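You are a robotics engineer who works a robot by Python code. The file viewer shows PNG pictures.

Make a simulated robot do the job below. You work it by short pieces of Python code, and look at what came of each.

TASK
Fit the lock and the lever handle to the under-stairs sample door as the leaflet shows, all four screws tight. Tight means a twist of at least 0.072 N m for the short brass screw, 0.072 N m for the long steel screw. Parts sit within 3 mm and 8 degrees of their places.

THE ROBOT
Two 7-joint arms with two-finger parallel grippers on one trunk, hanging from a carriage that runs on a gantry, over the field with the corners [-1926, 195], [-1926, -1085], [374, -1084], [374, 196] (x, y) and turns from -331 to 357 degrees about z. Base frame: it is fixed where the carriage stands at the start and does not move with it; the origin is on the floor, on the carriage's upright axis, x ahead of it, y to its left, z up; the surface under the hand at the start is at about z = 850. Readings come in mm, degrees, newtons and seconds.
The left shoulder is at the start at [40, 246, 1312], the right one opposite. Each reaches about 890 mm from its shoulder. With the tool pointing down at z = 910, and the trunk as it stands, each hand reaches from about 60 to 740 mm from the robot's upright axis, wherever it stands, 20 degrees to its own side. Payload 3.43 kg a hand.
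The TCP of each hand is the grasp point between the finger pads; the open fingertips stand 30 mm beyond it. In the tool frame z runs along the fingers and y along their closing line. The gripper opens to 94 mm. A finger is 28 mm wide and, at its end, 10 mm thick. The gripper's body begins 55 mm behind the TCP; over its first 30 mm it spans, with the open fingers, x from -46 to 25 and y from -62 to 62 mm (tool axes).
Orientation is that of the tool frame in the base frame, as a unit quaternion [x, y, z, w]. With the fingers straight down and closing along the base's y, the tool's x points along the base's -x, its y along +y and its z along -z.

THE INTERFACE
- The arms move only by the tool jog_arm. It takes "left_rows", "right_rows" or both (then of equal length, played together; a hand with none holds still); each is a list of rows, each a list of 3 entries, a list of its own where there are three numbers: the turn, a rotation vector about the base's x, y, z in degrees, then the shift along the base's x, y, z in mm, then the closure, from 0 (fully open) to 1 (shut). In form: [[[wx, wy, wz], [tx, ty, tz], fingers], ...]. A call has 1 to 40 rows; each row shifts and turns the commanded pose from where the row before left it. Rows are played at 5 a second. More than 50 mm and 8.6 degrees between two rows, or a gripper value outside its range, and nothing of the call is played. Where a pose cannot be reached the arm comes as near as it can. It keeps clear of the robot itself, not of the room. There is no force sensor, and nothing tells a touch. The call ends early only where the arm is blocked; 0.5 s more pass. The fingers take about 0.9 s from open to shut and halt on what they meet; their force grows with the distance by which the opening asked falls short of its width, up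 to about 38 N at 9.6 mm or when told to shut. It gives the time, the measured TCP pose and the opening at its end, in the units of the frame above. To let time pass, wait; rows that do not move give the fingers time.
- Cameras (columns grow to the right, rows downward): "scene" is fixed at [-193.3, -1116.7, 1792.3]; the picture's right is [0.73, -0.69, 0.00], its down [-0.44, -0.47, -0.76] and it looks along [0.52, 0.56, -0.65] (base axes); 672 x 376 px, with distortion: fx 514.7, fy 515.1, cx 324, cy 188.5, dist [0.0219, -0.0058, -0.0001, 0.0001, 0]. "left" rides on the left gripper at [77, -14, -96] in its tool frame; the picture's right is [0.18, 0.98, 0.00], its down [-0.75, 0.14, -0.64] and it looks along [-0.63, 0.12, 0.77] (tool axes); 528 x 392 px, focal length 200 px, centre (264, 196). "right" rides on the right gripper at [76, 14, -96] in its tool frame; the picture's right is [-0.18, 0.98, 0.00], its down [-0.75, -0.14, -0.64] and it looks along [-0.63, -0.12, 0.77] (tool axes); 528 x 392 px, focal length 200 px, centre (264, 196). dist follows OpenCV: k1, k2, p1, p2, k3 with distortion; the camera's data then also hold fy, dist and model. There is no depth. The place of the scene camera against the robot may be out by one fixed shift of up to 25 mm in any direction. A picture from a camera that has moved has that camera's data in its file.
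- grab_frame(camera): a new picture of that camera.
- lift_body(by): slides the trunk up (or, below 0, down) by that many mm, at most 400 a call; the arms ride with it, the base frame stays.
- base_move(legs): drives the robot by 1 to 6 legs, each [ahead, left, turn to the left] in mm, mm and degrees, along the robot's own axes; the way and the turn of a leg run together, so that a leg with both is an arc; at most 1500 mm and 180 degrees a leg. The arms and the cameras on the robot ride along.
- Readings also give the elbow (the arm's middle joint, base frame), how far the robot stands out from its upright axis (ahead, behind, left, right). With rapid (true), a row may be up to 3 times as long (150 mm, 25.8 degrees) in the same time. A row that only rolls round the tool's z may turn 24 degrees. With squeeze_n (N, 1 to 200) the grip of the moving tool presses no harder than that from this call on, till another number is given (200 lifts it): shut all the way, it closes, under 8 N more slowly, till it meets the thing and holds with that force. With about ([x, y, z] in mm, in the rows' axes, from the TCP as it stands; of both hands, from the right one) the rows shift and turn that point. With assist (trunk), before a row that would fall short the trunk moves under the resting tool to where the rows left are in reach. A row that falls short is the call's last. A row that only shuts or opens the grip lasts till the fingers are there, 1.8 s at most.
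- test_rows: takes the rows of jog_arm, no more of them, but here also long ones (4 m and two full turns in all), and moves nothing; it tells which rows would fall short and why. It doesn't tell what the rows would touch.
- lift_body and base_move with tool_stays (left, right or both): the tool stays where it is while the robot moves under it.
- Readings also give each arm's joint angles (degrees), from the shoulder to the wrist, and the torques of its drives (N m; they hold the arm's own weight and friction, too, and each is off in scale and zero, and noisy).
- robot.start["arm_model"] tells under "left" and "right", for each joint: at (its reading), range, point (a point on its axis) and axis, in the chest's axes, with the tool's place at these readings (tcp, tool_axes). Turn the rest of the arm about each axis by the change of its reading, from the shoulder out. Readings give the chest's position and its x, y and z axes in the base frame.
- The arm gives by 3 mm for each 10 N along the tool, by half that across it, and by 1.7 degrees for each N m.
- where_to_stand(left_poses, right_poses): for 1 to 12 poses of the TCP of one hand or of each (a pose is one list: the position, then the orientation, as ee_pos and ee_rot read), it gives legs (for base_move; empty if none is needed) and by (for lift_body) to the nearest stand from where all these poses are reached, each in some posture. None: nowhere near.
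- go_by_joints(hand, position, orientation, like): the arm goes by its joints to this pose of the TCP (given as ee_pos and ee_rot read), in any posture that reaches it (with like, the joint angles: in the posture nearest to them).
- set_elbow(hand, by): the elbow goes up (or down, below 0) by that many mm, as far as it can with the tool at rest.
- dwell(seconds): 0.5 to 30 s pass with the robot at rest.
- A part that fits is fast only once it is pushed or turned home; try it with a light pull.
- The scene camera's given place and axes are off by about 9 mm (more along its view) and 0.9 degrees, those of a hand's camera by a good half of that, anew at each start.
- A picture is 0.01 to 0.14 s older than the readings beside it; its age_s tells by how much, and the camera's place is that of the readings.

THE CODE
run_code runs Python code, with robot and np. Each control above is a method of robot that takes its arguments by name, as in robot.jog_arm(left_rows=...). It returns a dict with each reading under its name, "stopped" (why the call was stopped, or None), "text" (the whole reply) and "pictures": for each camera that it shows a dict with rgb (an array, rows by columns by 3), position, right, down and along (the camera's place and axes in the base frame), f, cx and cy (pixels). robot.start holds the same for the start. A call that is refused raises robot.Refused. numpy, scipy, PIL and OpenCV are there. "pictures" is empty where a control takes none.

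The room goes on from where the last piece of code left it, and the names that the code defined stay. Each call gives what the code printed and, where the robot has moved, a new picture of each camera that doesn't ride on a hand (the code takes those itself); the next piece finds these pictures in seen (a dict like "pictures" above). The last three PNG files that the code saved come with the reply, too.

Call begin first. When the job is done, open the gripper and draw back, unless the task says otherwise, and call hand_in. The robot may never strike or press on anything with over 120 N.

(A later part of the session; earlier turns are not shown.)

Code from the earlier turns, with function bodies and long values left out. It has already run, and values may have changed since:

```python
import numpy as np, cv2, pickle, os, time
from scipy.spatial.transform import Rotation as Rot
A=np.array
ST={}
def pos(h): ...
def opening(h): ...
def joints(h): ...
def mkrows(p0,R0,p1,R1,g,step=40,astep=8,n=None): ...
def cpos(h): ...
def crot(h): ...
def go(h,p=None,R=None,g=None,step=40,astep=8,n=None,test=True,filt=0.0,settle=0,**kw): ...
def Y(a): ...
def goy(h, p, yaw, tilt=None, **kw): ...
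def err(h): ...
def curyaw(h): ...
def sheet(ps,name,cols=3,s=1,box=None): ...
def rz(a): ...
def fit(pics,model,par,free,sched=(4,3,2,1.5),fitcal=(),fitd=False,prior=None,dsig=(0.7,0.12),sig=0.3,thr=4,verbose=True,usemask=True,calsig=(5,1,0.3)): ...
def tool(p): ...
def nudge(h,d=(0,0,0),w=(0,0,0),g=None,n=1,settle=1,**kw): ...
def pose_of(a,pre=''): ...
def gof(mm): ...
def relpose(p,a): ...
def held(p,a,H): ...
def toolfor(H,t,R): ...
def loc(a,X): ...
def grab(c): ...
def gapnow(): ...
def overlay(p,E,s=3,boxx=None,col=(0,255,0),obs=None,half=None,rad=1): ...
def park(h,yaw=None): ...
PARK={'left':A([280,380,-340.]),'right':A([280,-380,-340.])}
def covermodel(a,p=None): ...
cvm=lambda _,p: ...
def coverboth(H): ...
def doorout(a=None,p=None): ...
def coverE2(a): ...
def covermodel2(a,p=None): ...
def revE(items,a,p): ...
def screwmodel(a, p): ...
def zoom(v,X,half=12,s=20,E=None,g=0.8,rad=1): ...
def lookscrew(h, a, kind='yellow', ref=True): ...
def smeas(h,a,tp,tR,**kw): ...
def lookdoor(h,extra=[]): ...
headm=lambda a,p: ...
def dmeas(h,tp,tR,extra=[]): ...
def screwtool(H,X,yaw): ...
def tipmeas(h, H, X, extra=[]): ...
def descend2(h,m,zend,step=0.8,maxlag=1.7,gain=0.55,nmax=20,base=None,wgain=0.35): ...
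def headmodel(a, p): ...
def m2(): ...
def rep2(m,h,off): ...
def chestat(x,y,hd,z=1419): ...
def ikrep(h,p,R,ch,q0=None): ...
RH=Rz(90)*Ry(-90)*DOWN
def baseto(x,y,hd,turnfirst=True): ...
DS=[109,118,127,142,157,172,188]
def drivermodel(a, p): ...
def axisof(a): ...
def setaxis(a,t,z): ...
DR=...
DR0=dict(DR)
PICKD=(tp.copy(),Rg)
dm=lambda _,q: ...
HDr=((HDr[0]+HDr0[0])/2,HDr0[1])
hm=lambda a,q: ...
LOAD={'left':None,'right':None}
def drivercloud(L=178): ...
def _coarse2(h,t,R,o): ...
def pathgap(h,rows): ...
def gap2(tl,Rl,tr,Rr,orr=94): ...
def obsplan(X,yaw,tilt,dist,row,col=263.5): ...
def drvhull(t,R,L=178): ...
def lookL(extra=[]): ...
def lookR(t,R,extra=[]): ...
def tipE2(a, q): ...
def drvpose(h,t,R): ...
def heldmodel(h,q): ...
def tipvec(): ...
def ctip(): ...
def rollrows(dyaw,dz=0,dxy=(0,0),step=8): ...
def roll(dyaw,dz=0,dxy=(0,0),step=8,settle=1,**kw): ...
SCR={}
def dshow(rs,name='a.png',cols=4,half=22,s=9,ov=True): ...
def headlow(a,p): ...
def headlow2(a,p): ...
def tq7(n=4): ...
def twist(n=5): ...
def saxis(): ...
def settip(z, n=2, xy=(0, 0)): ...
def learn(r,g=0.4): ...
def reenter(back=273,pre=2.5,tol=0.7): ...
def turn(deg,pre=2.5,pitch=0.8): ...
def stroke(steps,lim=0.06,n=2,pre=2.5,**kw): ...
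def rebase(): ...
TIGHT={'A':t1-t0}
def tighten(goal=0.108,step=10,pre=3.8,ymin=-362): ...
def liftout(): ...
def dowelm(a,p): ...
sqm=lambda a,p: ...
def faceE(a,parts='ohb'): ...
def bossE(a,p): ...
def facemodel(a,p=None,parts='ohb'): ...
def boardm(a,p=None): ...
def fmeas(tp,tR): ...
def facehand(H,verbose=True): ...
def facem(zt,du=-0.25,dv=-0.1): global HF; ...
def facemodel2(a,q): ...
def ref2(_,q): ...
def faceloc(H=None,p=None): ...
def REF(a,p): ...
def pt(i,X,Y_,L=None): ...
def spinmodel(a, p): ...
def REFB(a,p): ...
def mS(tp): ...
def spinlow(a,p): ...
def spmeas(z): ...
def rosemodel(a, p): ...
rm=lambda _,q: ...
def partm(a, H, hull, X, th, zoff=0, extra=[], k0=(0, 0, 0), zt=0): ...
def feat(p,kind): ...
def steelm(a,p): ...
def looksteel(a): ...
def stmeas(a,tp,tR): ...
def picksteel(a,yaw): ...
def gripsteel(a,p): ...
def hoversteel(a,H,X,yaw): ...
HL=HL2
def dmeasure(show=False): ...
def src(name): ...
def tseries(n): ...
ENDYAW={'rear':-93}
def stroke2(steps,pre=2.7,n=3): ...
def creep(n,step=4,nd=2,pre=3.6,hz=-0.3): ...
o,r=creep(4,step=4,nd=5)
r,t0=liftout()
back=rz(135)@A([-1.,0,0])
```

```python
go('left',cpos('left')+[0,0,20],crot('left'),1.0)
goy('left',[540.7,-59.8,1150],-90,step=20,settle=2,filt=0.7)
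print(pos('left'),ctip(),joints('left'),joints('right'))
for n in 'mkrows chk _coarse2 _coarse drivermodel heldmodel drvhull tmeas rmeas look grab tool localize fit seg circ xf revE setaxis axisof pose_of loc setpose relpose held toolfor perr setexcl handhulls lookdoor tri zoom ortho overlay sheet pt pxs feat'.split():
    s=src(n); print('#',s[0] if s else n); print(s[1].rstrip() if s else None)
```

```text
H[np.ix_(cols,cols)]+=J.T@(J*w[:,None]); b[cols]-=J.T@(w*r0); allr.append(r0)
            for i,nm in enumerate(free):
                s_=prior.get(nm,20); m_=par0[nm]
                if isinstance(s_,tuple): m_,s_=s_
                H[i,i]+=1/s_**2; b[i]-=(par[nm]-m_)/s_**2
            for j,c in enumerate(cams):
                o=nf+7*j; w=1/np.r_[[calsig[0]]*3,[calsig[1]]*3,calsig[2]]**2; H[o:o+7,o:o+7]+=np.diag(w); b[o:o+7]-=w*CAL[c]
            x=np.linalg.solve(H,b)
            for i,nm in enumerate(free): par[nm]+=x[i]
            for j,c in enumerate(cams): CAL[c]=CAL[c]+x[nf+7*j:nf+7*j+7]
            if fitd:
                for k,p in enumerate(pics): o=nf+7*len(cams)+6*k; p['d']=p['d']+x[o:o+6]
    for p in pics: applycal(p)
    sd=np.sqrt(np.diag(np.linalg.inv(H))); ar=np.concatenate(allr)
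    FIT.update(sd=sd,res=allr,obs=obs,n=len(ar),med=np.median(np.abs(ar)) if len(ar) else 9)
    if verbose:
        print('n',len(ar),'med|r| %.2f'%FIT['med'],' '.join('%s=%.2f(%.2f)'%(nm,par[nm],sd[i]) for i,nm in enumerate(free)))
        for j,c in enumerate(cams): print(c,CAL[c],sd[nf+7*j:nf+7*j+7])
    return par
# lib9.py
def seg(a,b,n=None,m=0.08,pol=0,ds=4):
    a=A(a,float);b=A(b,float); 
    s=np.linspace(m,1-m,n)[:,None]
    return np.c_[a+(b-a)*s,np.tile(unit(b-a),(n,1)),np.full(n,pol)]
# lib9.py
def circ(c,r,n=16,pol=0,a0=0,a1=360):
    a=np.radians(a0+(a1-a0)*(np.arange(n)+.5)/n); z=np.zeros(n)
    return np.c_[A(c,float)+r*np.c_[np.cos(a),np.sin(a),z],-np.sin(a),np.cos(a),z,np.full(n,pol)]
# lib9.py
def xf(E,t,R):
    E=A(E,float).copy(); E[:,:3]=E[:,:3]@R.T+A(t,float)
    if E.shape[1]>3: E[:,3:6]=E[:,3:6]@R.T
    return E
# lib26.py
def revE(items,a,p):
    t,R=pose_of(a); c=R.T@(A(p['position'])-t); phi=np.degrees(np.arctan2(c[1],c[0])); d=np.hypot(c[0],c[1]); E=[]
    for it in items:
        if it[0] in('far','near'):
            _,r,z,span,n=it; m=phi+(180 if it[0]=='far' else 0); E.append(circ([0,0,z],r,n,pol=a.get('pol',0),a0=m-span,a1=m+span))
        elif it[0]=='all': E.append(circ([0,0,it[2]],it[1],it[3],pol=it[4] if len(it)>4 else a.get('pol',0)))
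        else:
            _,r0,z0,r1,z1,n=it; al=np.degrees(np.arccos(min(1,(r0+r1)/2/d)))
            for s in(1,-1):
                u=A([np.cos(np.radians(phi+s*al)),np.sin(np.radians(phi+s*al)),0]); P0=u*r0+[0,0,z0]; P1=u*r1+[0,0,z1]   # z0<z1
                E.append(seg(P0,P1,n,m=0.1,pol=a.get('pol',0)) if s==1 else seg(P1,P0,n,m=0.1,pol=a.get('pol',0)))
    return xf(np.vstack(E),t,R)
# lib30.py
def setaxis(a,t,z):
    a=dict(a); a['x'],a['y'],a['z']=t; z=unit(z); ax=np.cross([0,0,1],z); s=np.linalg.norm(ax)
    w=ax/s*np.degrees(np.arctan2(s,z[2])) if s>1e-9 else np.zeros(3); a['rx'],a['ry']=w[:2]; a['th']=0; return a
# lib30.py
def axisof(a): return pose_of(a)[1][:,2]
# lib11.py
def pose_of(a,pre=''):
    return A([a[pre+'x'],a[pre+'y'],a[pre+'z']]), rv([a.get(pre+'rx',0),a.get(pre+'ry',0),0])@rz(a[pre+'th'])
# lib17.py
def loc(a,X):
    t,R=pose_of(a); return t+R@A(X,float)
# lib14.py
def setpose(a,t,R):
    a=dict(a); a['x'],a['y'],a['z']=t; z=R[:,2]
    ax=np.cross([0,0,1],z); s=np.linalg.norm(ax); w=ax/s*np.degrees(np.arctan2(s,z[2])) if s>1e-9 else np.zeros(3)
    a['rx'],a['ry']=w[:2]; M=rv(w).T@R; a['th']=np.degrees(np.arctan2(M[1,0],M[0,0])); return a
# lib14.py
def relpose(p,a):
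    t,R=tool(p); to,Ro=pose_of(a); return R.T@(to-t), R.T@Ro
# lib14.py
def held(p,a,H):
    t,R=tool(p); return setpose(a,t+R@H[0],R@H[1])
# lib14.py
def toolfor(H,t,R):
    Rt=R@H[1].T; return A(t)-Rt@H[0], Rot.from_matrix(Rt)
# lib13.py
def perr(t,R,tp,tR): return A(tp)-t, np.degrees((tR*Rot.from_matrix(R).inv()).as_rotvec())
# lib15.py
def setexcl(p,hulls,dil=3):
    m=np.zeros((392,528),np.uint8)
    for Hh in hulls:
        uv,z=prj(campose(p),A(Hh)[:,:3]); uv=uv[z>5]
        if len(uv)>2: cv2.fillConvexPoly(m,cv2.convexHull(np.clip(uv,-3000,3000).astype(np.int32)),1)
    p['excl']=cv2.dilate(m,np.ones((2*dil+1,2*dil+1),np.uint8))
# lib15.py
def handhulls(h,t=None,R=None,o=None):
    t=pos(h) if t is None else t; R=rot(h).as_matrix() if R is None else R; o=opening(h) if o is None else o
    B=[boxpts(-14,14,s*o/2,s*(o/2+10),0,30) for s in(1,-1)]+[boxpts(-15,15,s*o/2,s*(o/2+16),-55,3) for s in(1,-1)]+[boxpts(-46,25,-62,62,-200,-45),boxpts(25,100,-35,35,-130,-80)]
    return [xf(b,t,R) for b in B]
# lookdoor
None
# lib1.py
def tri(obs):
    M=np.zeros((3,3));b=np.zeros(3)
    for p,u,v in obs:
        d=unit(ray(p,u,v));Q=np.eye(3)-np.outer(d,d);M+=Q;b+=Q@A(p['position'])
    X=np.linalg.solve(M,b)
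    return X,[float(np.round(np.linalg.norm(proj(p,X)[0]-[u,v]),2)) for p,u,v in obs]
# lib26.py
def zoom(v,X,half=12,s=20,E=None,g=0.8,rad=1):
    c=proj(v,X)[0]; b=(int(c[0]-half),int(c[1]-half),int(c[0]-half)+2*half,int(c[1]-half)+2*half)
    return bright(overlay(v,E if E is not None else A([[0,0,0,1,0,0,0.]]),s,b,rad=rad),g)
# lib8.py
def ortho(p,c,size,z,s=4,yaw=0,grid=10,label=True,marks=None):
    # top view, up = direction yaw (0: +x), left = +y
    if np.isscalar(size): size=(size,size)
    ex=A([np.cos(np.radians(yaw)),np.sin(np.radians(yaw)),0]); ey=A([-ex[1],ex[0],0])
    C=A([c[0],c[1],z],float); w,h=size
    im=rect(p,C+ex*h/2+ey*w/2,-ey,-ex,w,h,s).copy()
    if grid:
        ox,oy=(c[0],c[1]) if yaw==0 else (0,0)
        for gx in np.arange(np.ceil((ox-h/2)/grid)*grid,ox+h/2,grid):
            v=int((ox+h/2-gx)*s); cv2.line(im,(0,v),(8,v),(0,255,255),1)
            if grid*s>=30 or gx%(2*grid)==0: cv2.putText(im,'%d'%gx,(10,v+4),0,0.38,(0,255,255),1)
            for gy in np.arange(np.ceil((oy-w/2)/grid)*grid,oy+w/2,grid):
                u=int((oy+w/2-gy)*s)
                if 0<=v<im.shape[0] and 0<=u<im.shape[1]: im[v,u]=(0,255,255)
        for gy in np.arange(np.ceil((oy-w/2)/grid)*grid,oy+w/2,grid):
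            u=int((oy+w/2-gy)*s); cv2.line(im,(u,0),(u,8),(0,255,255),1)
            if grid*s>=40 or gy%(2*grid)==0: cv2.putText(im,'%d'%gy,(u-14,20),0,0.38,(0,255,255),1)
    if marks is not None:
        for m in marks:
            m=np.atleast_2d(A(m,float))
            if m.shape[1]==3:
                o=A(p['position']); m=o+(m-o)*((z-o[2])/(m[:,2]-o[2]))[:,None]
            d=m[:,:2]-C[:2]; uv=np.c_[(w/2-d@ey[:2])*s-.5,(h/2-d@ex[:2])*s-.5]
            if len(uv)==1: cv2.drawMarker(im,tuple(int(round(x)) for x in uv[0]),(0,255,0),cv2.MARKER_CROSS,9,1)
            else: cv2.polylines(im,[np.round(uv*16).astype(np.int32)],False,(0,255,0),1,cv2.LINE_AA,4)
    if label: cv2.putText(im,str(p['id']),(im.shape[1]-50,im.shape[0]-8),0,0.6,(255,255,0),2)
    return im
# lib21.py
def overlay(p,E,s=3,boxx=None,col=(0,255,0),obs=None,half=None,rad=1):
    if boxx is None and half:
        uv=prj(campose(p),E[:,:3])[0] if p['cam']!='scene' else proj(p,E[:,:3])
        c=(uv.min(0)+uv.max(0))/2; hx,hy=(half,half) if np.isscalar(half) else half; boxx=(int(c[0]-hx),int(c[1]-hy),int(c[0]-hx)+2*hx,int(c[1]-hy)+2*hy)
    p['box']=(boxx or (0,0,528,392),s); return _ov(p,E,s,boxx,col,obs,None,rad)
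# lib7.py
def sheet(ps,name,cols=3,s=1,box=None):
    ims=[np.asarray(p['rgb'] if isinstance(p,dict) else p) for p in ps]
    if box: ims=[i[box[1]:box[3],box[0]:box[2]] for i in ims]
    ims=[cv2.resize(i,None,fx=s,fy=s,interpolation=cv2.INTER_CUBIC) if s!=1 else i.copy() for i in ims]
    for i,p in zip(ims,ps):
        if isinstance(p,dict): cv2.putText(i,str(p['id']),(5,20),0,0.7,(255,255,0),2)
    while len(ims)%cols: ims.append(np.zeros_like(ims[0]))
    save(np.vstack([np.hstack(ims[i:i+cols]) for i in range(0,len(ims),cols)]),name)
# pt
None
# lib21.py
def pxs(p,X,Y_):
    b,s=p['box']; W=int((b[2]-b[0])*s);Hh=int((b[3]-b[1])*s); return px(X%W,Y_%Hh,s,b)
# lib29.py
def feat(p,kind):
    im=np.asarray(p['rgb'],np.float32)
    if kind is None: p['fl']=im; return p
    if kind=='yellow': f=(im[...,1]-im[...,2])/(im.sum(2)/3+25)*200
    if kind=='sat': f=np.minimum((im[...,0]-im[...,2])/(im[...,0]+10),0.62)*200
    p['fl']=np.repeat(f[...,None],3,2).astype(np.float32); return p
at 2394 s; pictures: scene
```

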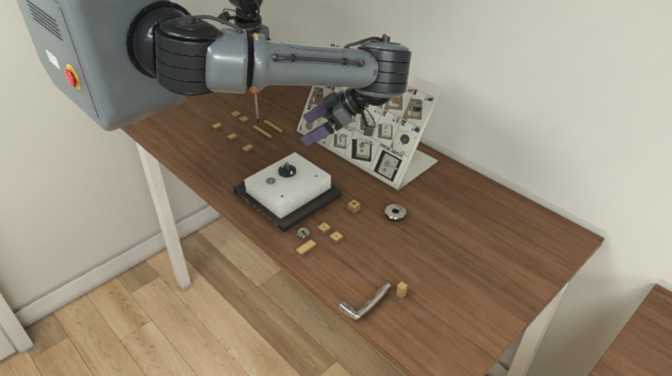

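```python
print(pos('left'),ctip(),joints('left'),joints('right'))
for n in 'mkrows chk _coarse2 _coarse drivermodel heldmodel drvhull tmeas rmeas look grab tool localize'.split():
    s=src(n); print('#',s[0] if s else n); print(s[1].rstrip() if s else None)
print(src('fit')[1][:2200]); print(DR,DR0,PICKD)
PRE=A([540.5,-83-75,1092.])
rows=mkrows(cpos('right'),crot('right'),PRE,RH,0.0,20,6,None); print(len(rows), robot.test_rows(right_rows=rows)['text'], np.round(pathgap('right',rows)))
```

```text
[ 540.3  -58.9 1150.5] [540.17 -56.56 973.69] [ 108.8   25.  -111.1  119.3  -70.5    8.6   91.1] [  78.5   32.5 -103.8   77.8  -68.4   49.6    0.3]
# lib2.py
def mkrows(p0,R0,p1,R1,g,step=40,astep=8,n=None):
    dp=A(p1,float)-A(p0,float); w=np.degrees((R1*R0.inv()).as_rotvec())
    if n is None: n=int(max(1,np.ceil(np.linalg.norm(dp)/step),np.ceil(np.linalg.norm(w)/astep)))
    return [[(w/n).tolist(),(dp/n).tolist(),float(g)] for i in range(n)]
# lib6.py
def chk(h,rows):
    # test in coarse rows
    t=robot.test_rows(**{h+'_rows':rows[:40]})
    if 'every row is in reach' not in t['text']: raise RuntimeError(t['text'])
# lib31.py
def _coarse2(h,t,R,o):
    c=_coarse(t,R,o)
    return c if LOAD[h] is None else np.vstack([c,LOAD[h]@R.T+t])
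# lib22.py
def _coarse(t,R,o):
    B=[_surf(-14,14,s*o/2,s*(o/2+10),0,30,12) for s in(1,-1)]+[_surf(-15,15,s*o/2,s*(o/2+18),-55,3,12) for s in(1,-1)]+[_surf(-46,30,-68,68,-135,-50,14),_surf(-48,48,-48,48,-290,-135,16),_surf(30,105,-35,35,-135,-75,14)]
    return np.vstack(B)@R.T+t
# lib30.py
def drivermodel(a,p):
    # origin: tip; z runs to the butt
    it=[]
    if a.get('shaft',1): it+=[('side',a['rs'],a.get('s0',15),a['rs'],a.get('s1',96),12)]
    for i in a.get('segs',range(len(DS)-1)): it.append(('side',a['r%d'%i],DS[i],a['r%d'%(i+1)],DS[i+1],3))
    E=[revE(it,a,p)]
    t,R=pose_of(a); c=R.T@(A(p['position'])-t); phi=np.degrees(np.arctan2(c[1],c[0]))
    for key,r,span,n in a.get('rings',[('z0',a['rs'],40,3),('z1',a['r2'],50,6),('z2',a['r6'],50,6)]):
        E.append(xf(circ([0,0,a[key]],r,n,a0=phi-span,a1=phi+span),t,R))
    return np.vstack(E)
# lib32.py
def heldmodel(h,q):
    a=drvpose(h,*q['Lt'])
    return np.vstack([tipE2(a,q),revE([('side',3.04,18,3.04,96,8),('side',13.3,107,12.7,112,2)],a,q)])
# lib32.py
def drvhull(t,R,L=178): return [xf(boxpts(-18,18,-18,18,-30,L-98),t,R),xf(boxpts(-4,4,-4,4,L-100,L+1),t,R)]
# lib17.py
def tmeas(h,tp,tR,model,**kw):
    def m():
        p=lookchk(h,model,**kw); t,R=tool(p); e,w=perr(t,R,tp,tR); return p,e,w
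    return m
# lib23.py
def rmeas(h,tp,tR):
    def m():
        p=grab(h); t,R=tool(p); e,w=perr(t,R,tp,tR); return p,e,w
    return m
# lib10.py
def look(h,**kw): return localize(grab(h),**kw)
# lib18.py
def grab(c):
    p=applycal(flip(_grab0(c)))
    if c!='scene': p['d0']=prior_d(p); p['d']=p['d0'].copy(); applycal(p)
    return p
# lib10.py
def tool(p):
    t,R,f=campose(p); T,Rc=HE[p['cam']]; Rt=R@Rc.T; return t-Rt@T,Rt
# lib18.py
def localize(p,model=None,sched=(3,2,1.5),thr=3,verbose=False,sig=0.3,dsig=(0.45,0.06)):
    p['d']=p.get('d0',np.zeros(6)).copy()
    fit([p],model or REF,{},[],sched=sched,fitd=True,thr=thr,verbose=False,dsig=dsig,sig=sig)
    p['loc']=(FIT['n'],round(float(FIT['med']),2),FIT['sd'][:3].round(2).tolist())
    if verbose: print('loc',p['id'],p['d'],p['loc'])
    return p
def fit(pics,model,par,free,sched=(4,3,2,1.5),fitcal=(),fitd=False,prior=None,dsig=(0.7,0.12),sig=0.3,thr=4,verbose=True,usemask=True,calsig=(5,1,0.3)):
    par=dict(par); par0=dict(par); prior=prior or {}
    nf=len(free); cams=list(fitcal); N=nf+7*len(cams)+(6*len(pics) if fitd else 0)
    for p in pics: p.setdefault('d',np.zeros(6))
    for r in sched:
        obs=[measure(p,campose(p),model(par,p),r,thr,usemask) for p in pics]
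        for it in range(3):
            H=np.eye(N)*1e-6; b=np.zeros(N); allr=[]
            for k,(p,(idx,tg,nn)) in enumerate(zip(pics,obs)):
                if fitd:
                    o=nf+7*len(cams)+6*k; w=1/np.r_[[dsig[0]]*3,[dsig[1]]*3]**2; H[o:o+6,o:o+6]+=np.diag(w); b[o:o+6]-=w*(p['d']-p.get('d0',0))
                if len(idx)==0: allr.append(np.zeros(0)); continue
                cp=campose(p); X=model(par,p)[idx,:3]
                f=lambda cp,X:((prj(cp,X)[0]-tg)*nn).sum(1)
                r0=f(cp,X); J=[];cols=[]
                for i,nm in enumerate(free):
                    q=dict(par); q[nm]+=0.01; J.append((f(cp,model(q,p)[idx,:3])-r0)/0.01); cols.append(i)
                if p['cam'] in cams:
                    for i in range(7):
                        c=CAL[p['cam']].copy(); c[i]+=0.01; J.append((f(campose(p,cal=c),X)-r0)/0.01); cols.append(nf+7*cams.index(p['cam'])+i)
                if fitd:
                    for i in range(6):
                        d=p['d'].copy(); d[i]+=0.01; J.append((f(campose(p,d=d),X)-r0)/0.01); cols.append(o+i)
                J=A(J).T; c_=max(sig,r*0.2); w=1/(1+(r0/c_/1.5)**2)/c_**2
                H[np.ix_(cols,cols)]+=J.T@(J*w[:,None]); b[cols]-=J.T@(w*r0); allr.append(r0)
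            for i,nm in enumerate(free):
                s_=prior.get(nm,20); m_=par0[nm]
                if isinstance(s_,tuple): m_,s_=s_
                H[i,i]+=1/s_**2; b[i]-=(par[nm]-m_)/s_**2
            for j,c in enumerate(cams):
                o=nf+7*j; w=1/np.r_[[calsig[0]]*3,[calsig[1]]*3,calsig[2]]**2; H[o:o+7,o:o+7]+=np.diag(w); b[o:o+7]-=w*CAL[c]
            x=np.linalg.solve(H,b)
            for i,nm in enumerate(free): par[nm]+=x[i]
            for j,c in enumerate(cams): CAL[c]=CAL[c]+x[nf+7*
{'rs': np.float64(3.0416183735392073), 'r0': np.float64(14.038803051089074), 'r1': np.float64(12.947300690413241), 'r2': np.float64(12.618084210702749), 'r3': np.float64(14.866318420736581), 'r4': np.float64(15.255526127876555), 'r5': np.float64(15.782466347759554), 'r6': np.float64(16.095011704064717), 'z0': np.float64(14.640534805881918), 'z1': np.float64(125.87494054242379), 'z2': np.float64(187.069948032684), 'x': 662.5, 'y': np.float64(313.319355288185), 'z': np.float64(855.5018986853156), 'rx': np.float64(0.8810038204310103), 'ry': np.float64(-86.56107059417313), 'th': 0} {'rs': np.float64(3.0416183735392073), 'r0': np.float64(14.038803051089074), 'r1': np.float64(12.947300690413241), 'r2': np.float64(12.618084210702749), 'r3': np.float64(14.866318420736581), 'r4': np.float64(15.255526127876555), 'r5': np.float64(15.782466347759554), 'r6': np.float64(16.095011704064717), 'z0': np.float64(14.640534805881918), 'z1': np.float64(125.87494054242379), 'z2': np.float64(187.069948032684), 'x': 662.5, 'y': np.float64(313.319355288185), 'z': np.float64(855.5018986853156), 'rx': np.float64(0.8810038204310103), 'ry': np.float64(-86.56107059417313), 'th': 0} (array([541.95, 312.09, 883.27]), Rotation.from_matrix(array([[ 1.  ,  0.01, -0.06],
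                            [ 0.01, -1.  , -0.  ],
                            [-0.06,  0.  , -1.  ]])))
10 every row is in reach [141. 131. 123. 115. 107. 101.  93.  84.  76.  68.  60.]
at 2394 s; pictures: scene
```

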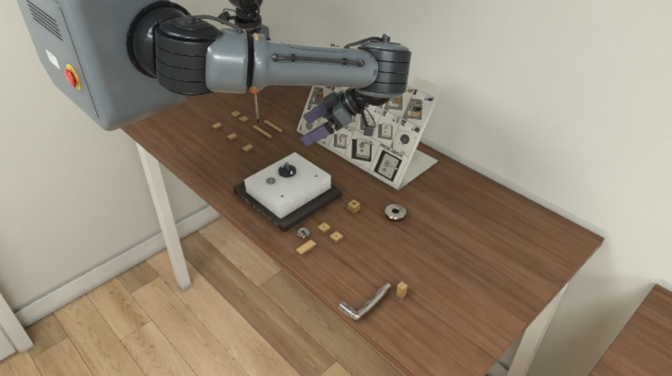

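```python
go('right',PRE,RH,0.0,step=20,astep=6,settle=2,filt=0.7)
q=grab('right'); p=grab('left'); t,R=tool(p); a=drvpose(HL,t,R)
def drvside(a,q): return revE([('side',3.04,18,3.04,96,10),('side',13.3,107,12.7,112,2),('side',a['r1'],DS[1],a['r2'],DS[2],3),('side',a['r2'],DS[2],a['r3'],DS[3],3),('near',a['r2'],a['z1'],50,6),('near',3.04,14.6,50,4)],a,q)
print(DS)
b=fit([q],drvside,a,['x','z'],sched=(4,3,2),usemask=False)
print(loc(a,[0,0,122]),loc(b,[0,0,122]),tool(q)[0],gapnow())
sheet([overlay(q,drvside(b,q),2),overlay(p,drvside(a,p),2)],'a.png',1)
```

```text
[109, 118, 127, 142, 157, 172, 188]
n 41 med|r| 0.25 x=541.51(0.07) z=972.62(0.18)
[ 540.63  -57.21 1096.45] [ 541.19  -57.21 1094.62] [ 542.1  -156.64 1092.14] 59.64194509319474
at 2397 s; pictures: scene, a.png
```

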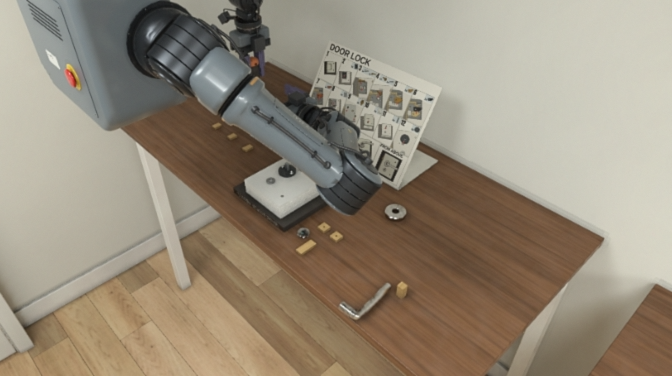

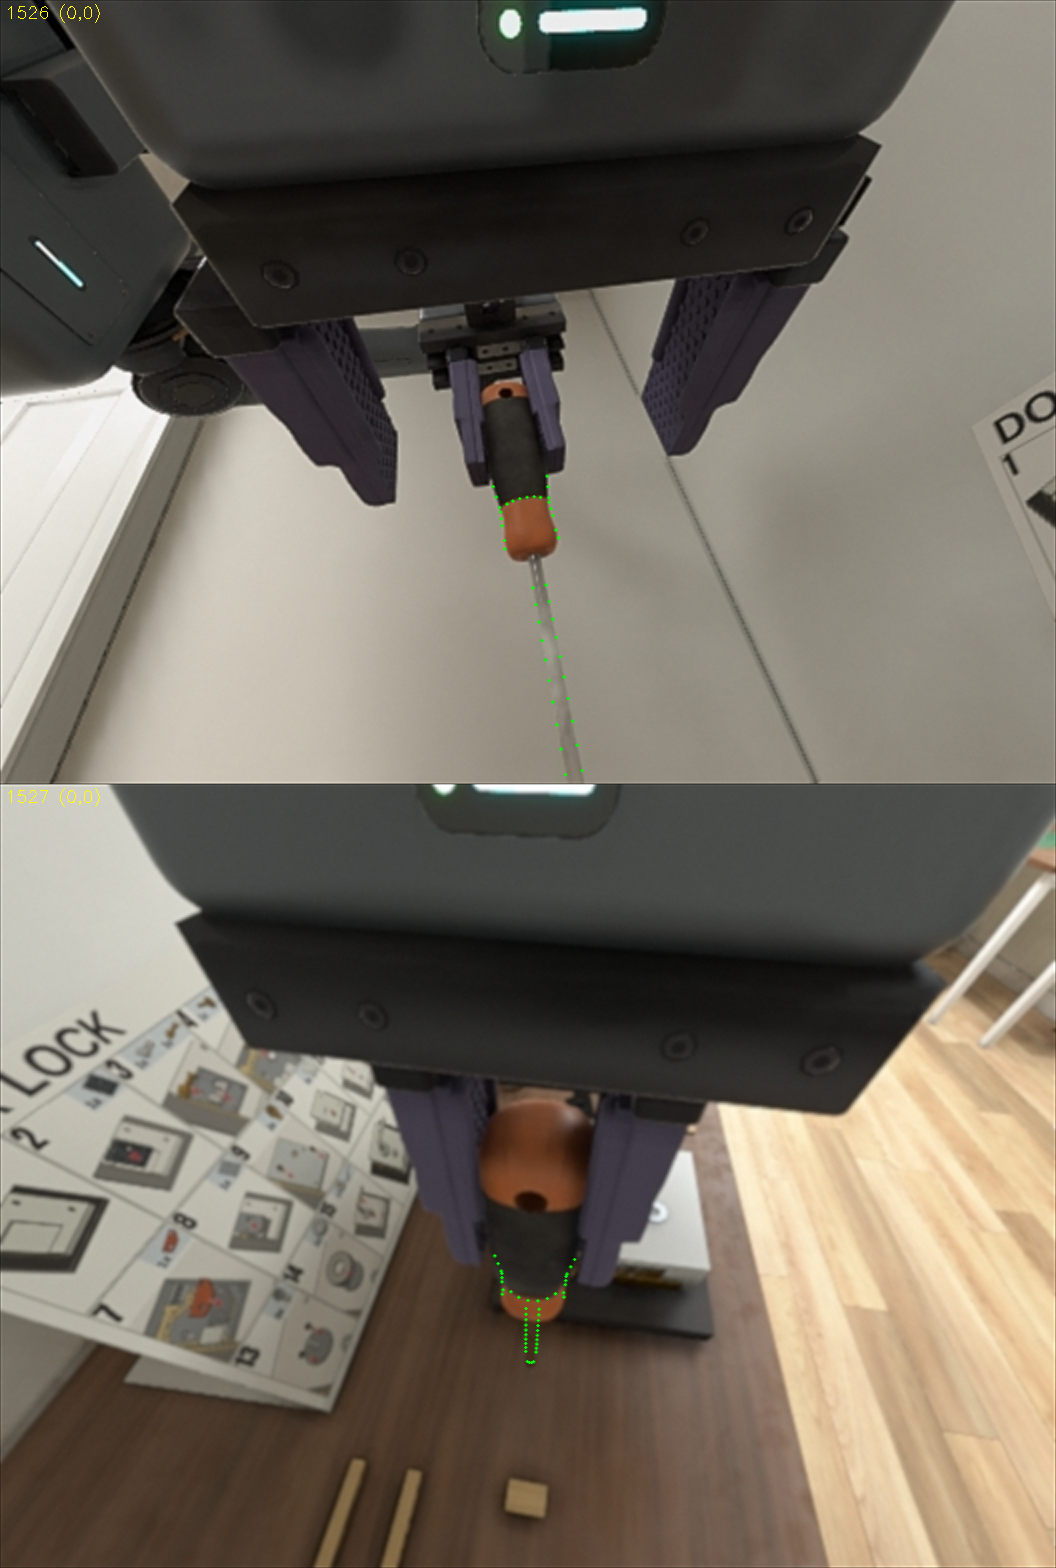

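```python
LOADL=LOAD['left']; LOAD['left']=None
T=loc(b,[0,0,122.5])+[0,-20.3,0.3]
go('right',T+[0,-40,0],RH,gof(60),step=10,settle=2,mingap=6)
q=grab('right'); b=fit([q],drvside,b,['x','z'],sched=(3,2),usemask=False)
e=loc(b,[0,0,122.5])+[0,-20.3,0]-tool(q)[0]; print(e,gapnow())
nudge('right',[e[0],e[1],e[2]],n=6,settle=2,mingap=6)
q=grab('right'); b=fit([q],drvside,b,['x','z'],sched=(3,2),usemask=False)
e=loc(b,[0,0,122.5])+[0,-20.3,0]-tool(q)[0]; print(e,gapnow(),err('right'))
p=grab('left')
sheet([overlay(q,drvside(b,q),2),overlay(p,drvside(a,p),2)],'a.png',1)
```

```text
n 38 med|r| 0.25 x=541.17(0.06) z=972.22(0.17)
[-2.17 39.09  1.11] 19.114230015516178
n 36 med|r| 0.33 x=541.70(0.05) z=972.23(0.17)
[ 1.38  1.04 -1.42] 10.20907309817289 (array([ 0.68, -0.67, -0.23]), array([ 0.  , -0.11, -0.11]))
at 2400 s; pictures: scene, a.png
```

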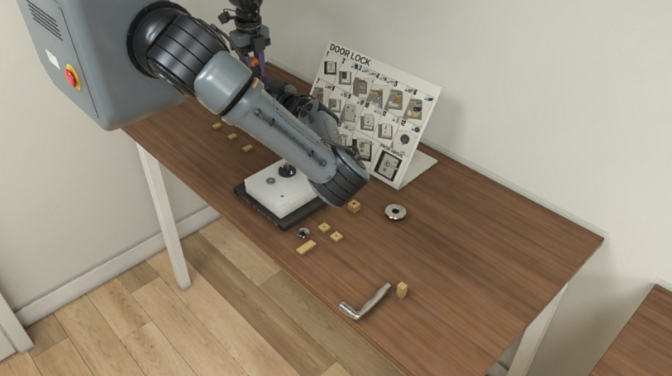

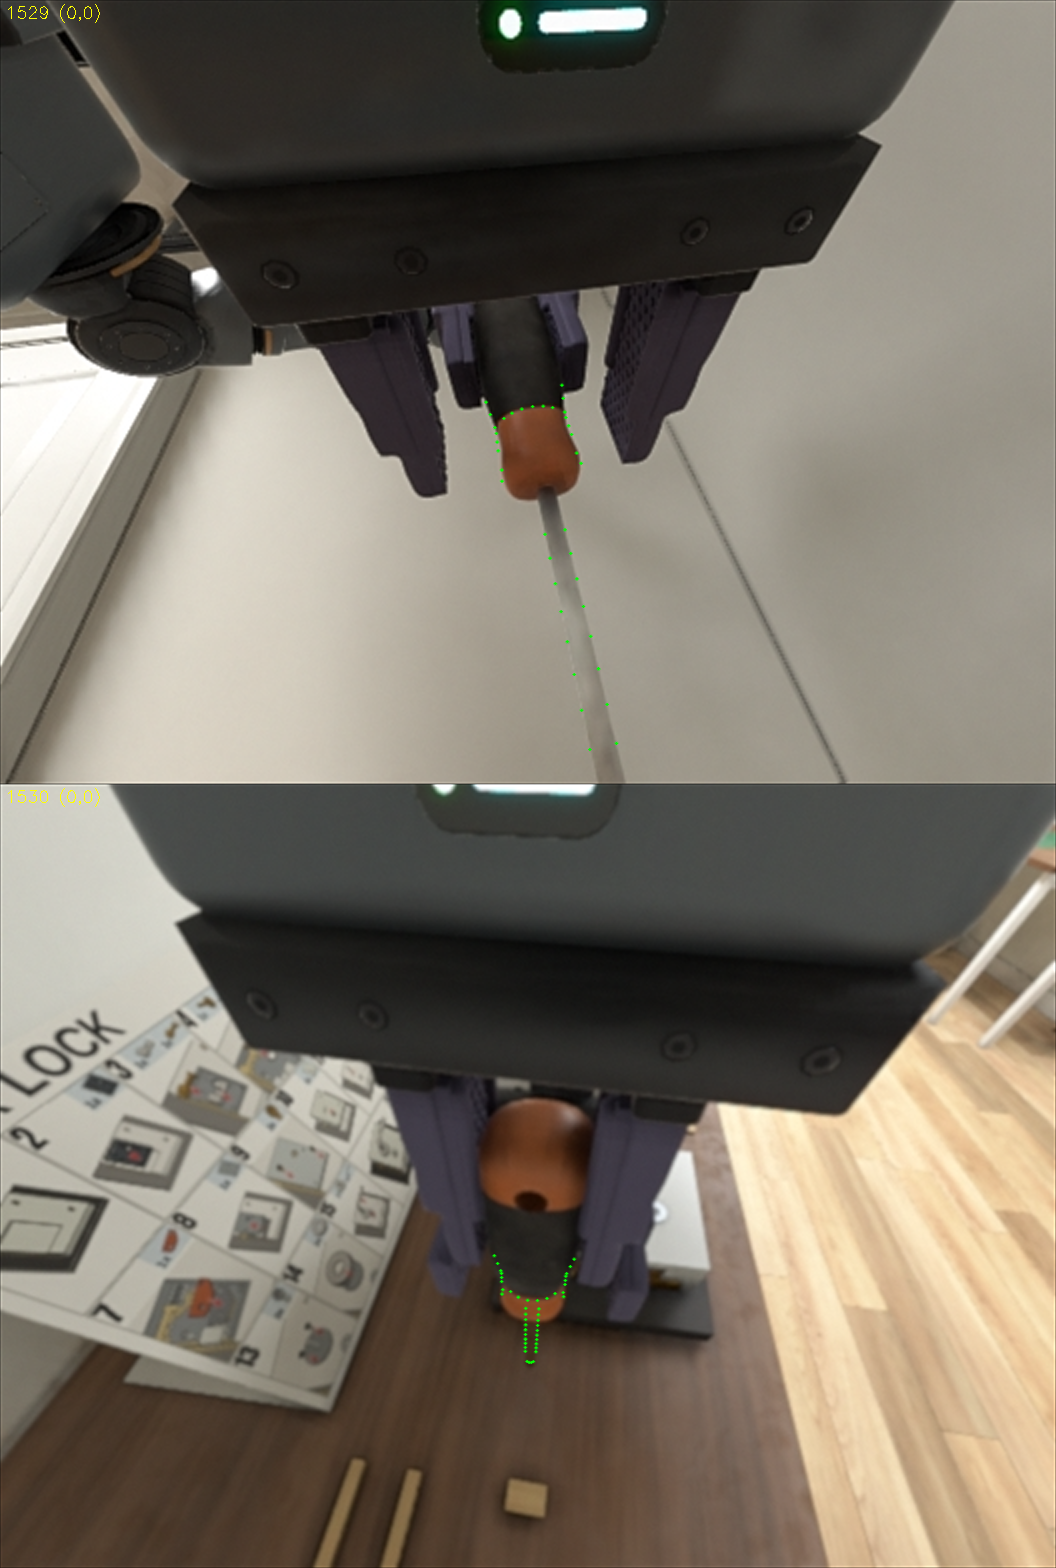

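```python
nudge('right',[e[0]*0.7,e[1]*0.3,e[2]*0.7],n=1,settle=2,mingap=6)
q=grab('right'); b=fit([q],drvside,b,['x','z'],sched=(3,2),usemask=False)
e=loc(b,[0,0,122.5])+[0,-20.3,0]-tool(q)[0]; print(e,gapnow(),err('right'))
nudge('right',[e[0]*0.6,0,0],g=gof(36),settle=2,mingap=6)
nudge('right',g=1.0,settle=4,mingap=6,squeeze_n=200)
print(opening('right'),opening('left'),err('right'),err('left'),ST['left_joint torques'],ST['right_joint torques'])
q=grab('right'); p=grab('left'); sheet([overlay(q,drvside(b,q),3,(164,120,364,340)),overlay(p,drvside(a,p),3,(164,120,364,340))],'a.png',2)
```

```text
n 35 med|r| 0.30 x=541.65(0.05) z=972.53(0.17)
[ 1.51  1.62 -0.07] 11.46035339091985 (array([-0.19, -0.79, -0.54]), array([ 0.  , -0.11, -0.11]))
27.1 31.3 (array([ 0.3 , -0.79, -1.54]), array([-0.06, -0.17,  0.06])) (array([0.08, 0.17, 0.05]), array([ 0.02, -0.14, -0.59])) [19.02, -1.44, 10.89, -0.43, -0.16, 0.13, 0.35] [14.68, 0.7, 7.81, 6.17, 1.43, 0.84, 0.06]
at 2404 s; pictures: scene, a.png
```

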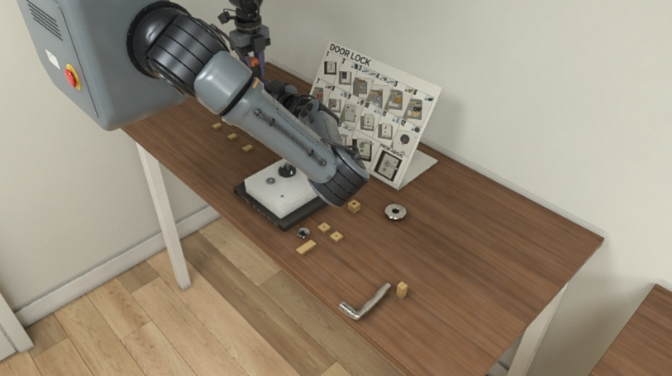

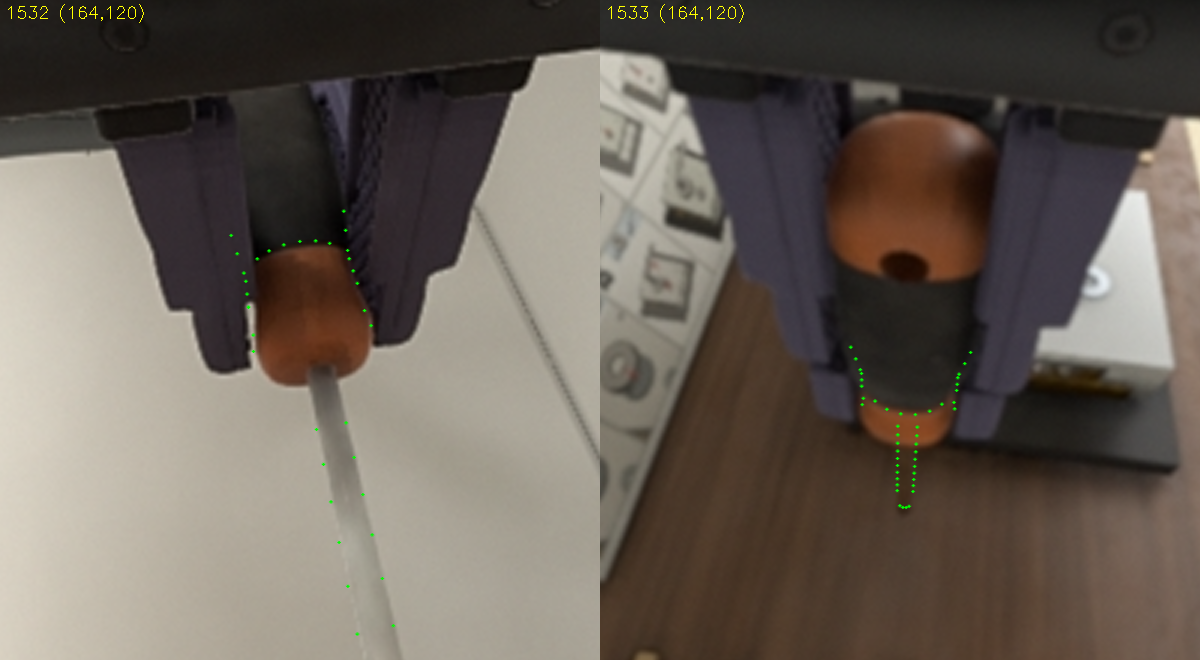

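```python
nudge('left',g=gof(60),settle=4,mingap=6)
print(opening('left'),opening('right'))
q=grab('right'); b2=fit([q],drvside,b,['x','z'],sched=(3,2),usemask=False)
go('left',cpos('left')+[0,0,80],crot('left'),gof(60),step=12,mingap=6,settle=1)
p=grab('left'); q=grab('right')
b2=fit([q],drvside,b2,['x','y','z','rx','ry'],sched=(3,2,1.5),usemask=False,prior=dict(y=1.0,rx=1.5,ry=1.5)); print(relpose(q,b2)[0],tool(q)[1].T@axisof(b2))
sheet([overlay(q,drvside(b2,q),3,(164,120,364,392)),overlay(p,drvside(b2,p),3,(164,120,364,392))],'a.png',2)
```

```text
59.7 27.1
n 31 med|r| 0.36 x=542.14(0.06) z=971.23(0.17)
n 32 med|r| 0.27 x=541.97(0.16) y=-55.78(0.92) z=973.42(0.73) rx=-0.43(0.64) ry=-0.01(0.13)
[120.73  -0.41  22.88] [-1.   -0.    0.01]
at 2407 s; pictures: scene, a.png
```

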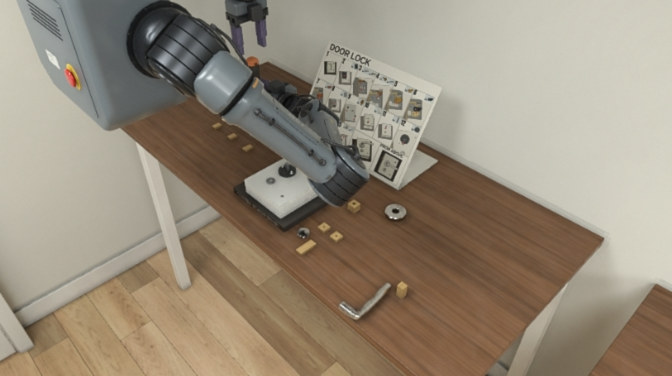

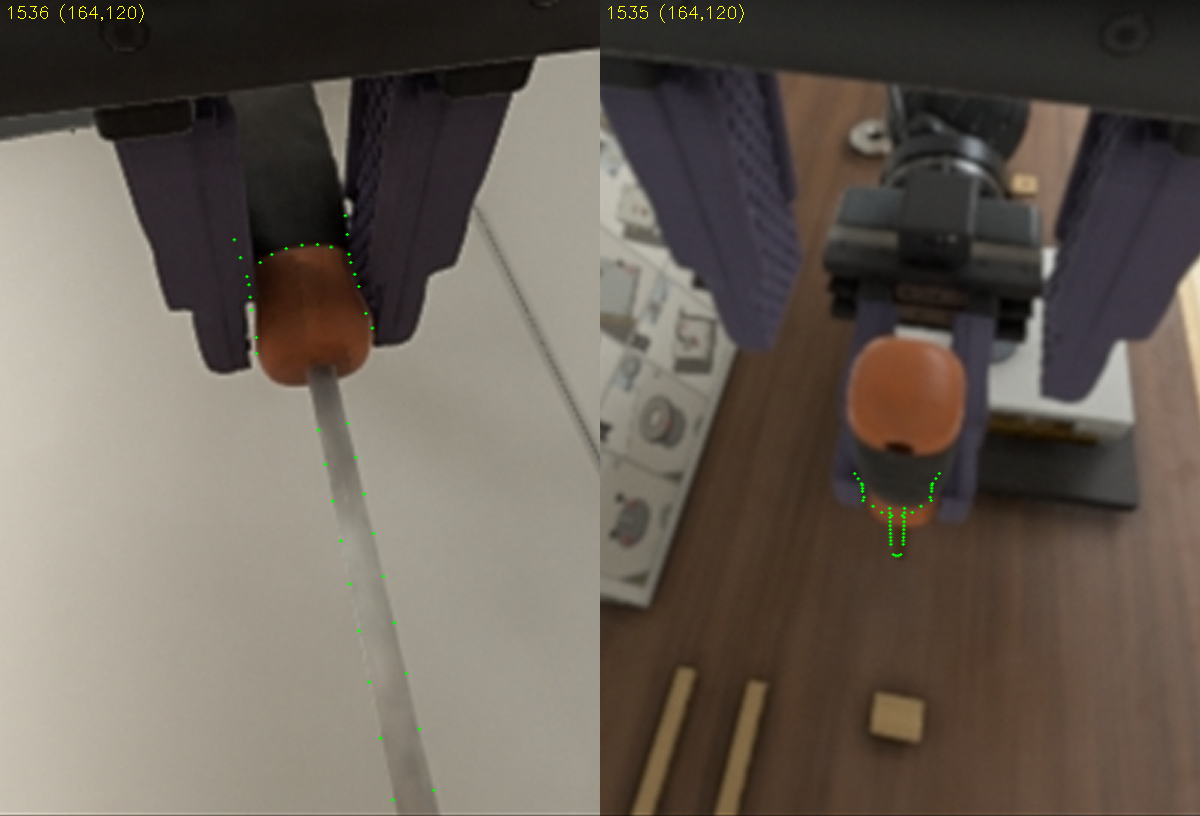

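```python
HD2=relpose(q,b2)
LOAD['right']=np.array([[s,y,z] for s in np.arange(-85,124,8) for y,z in (((-16,6),(16,6),(-16,38),(16,38)) if s<25 else ((0,22),))],float)
go('left',cpos('left')+[-20,190,0],crot('left'),gof(60),step=25,mingap=6)
park('left'); print(PARK,pos('left'),ST['stands out'],ST['left_elbow'])
TG=A([560,-160,1090.])
rows=mkrows(cpos('right'),crot('right'),TG,Y(135),1.0,20,5,None); print(len(rows), robot.test_rows(right_rows=rows)['text'], np.round(pathgap('right',rows)))
pp,RR=cpos('right'),crot('right'); zs=[]
for w,t,g in rows:
    pp=pp+t; RR=Rot.from_rotvec(np.radians(w))*RR; c=_coarse2('right',pp,RR.as_matrix(),27); zs.append((round(c[:,2].min()),round(c[:,0].max())))
print(zs)
```

```text
{'left': array([ 280.,  380., -340.]), 'right': array([ 280., -380., -340.])} [ 433.7  229.3 1074.4] [446.0, 94.0, 655.0, 496.0] [246.9, 432.1, 1416.4]
20 every row is in reach [207. 206. 204. 203. 202. 202. 202. 201. 201. 201. 202. 204. 207. 211. 216. 222. 228. 236. 244. 250. 256.]
[(971, 615), (970, 620), (970, 625), (971, 630), (973, 636), (975, 643), (978, 649), (982, 653), (986, 657), (992, 660), (997, 661), (1004, 662), (1011, 661), (1018, 659), (1026, 659), (1034, 661), (1042, 661), (1049, 661), (1051, 660), (1052, 659)]
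at 2411 s; pictures: scene
```

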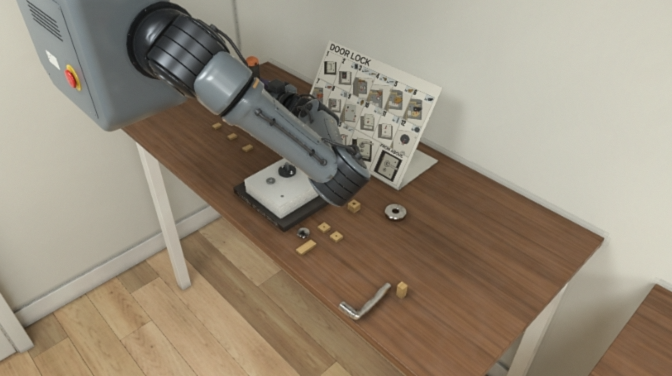

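```python
go('right',TG,Y(135),1.0,step=20,astep=5,settle=1,filt=0.7)
print(joints('right'),opening('right'),ST['stands out'])
baseto(200,-45,45)
print(pos('right'),curyaw('right'),joints('right'),pos('left'),ST['left_elbow'],ST['stands out'])
q=grab('right'); b3=fit([q],drvside,held(q,b2,HD2),['x','y'],sched=(3,2,1.5),usemask=False); print(relpose(q,b3)[0])
sheet([overlay(q,drvside(held(q,b2,HD2),q),2)],'a.png',1)
```

```text
[  98.9   10.1 -109.8  103.   -70.4    4.5   47. ] 27.1 [478.0, 94.0, 655.0, 341.0]
base [200.6, -48.3, 45.3] [199.8, -46.3, 1407.8]
[ 494.9  241.  1088.7] 180.4583642498602 [  98.8   10.1 -109.7  103.1  -70.4    4.3   47.1] [ 126.1  423.4 1073.9] [-146.5, 431.4, 1406.5] [477.0, 94.0, 655.0, 341.0]
n 34 med|r| 0.36 x=614.85(0.15) y=242.36(0.04)
[120.73  -0.52  22.88]
at 2419 s; pictures: scene, a.png
```

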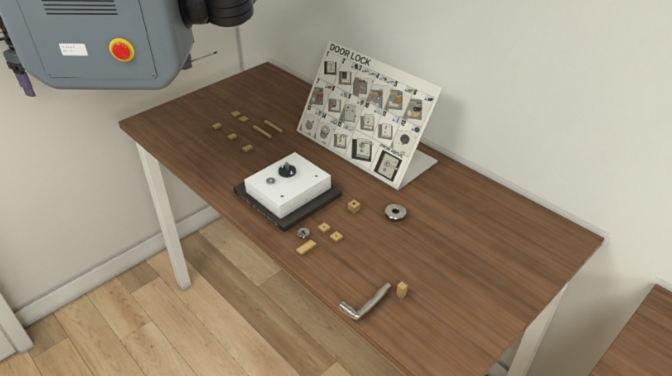

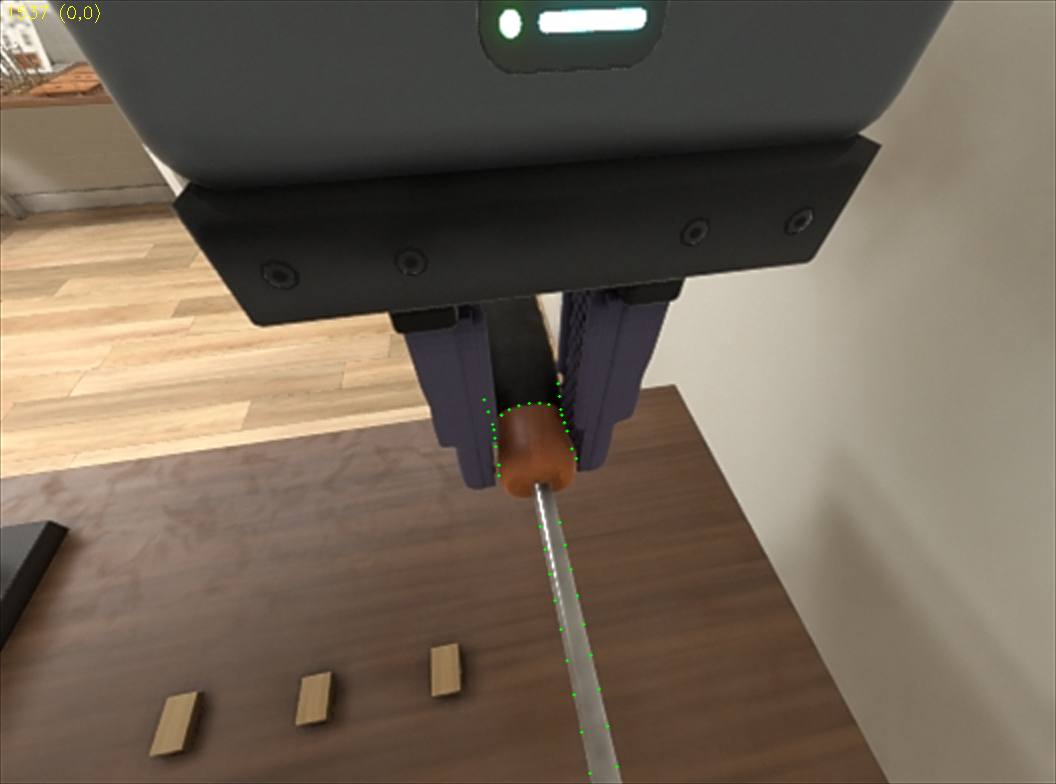

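```python
tp,tR=toolfor(HDr,*pose_of(DR0)) if False else PICKD
tp=A(tp)+[1.0,0,2.3]
go('right',tp+[0,0,120],tR,1.0,step=20,filt=0.6)
go('right',tp+[0,0,40],tR,1.0,step=15,settle=2,filt=0.6)
q=grab('right'); print(tool(q)[0],joints('right'),ST['right_elbow'])
sheet([overlay(q,drvside(DR0,q),2)],'a.png',1)
```

```text
[544.68 311.41 924.92] [  81.7   -1.5 -122.7   64.7  -55.2    8.6   25.2] [611.2, 71.8, 1342.6]
at 2423 s; pictures: scene, a.png
```

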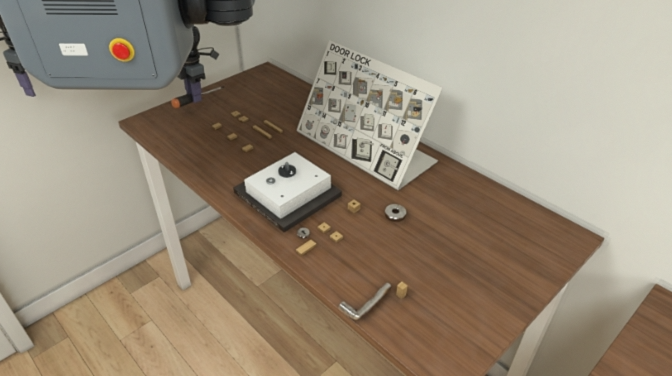

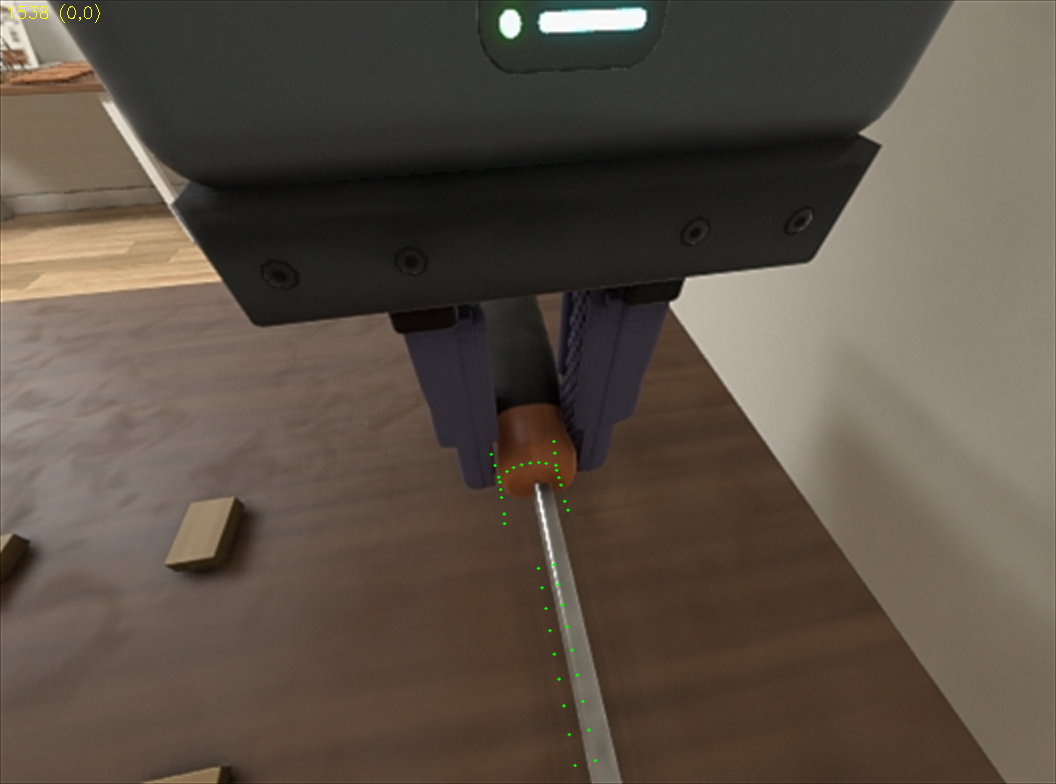

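```python
go('right',tp+[0,0,6],tR,1.0,step=8,settle=2)
def zavg(h,n=3):
    L=[];T=[]
    for k in range(n):
        nudge(h,n=1,settle=0); L.append(pos(h)[2]); T.append(ST[h+'_joint torques'])
    return np.mean(L),np.mean(T,0)
z0,T0=zavg('right'); off=z0-cpos('right')[2]; print(z0,off,T0)
for k in range(10):
    nudge('right',[0,0,-1.0]); z,T_=zavg('right',2); lag=z-cpos('right')[2]-off
    print('%.1f lag %.1f'%(z,lag),np.round(T_-T0,2))
    if (T_-T0)[0]<-1.2 and lag>0.6 or lag>1.6 or z<882.5: break
q=grab('right'); sheet([overlay(q,drvside(DR0,q),2)],'a.png',1)
```

```text
890.4333333333334 -1.1403406471085873 [22.16 -1.73  6.35 -1.88 -0.07  0.17  0.07]
889.5 lag 0.1 [ 0.25 -0.15 -0.13 -0.05  0.01  0.02 -0.01]
889.2 lag 0.8 [ 0.08 -0.17 -0.15  0.1   0.03  0.   -0.02]
888.2 lag 0.8 [ 0.13 -0.34 -0.2  -0.01  0.01 -0.01  0.  ]
888.2 lag 1.8 [-0.35 -0.59 -0.23 -0.2   0.08 -0.02 -0.02]
at 2430 s; pictures: scene, a.png
```

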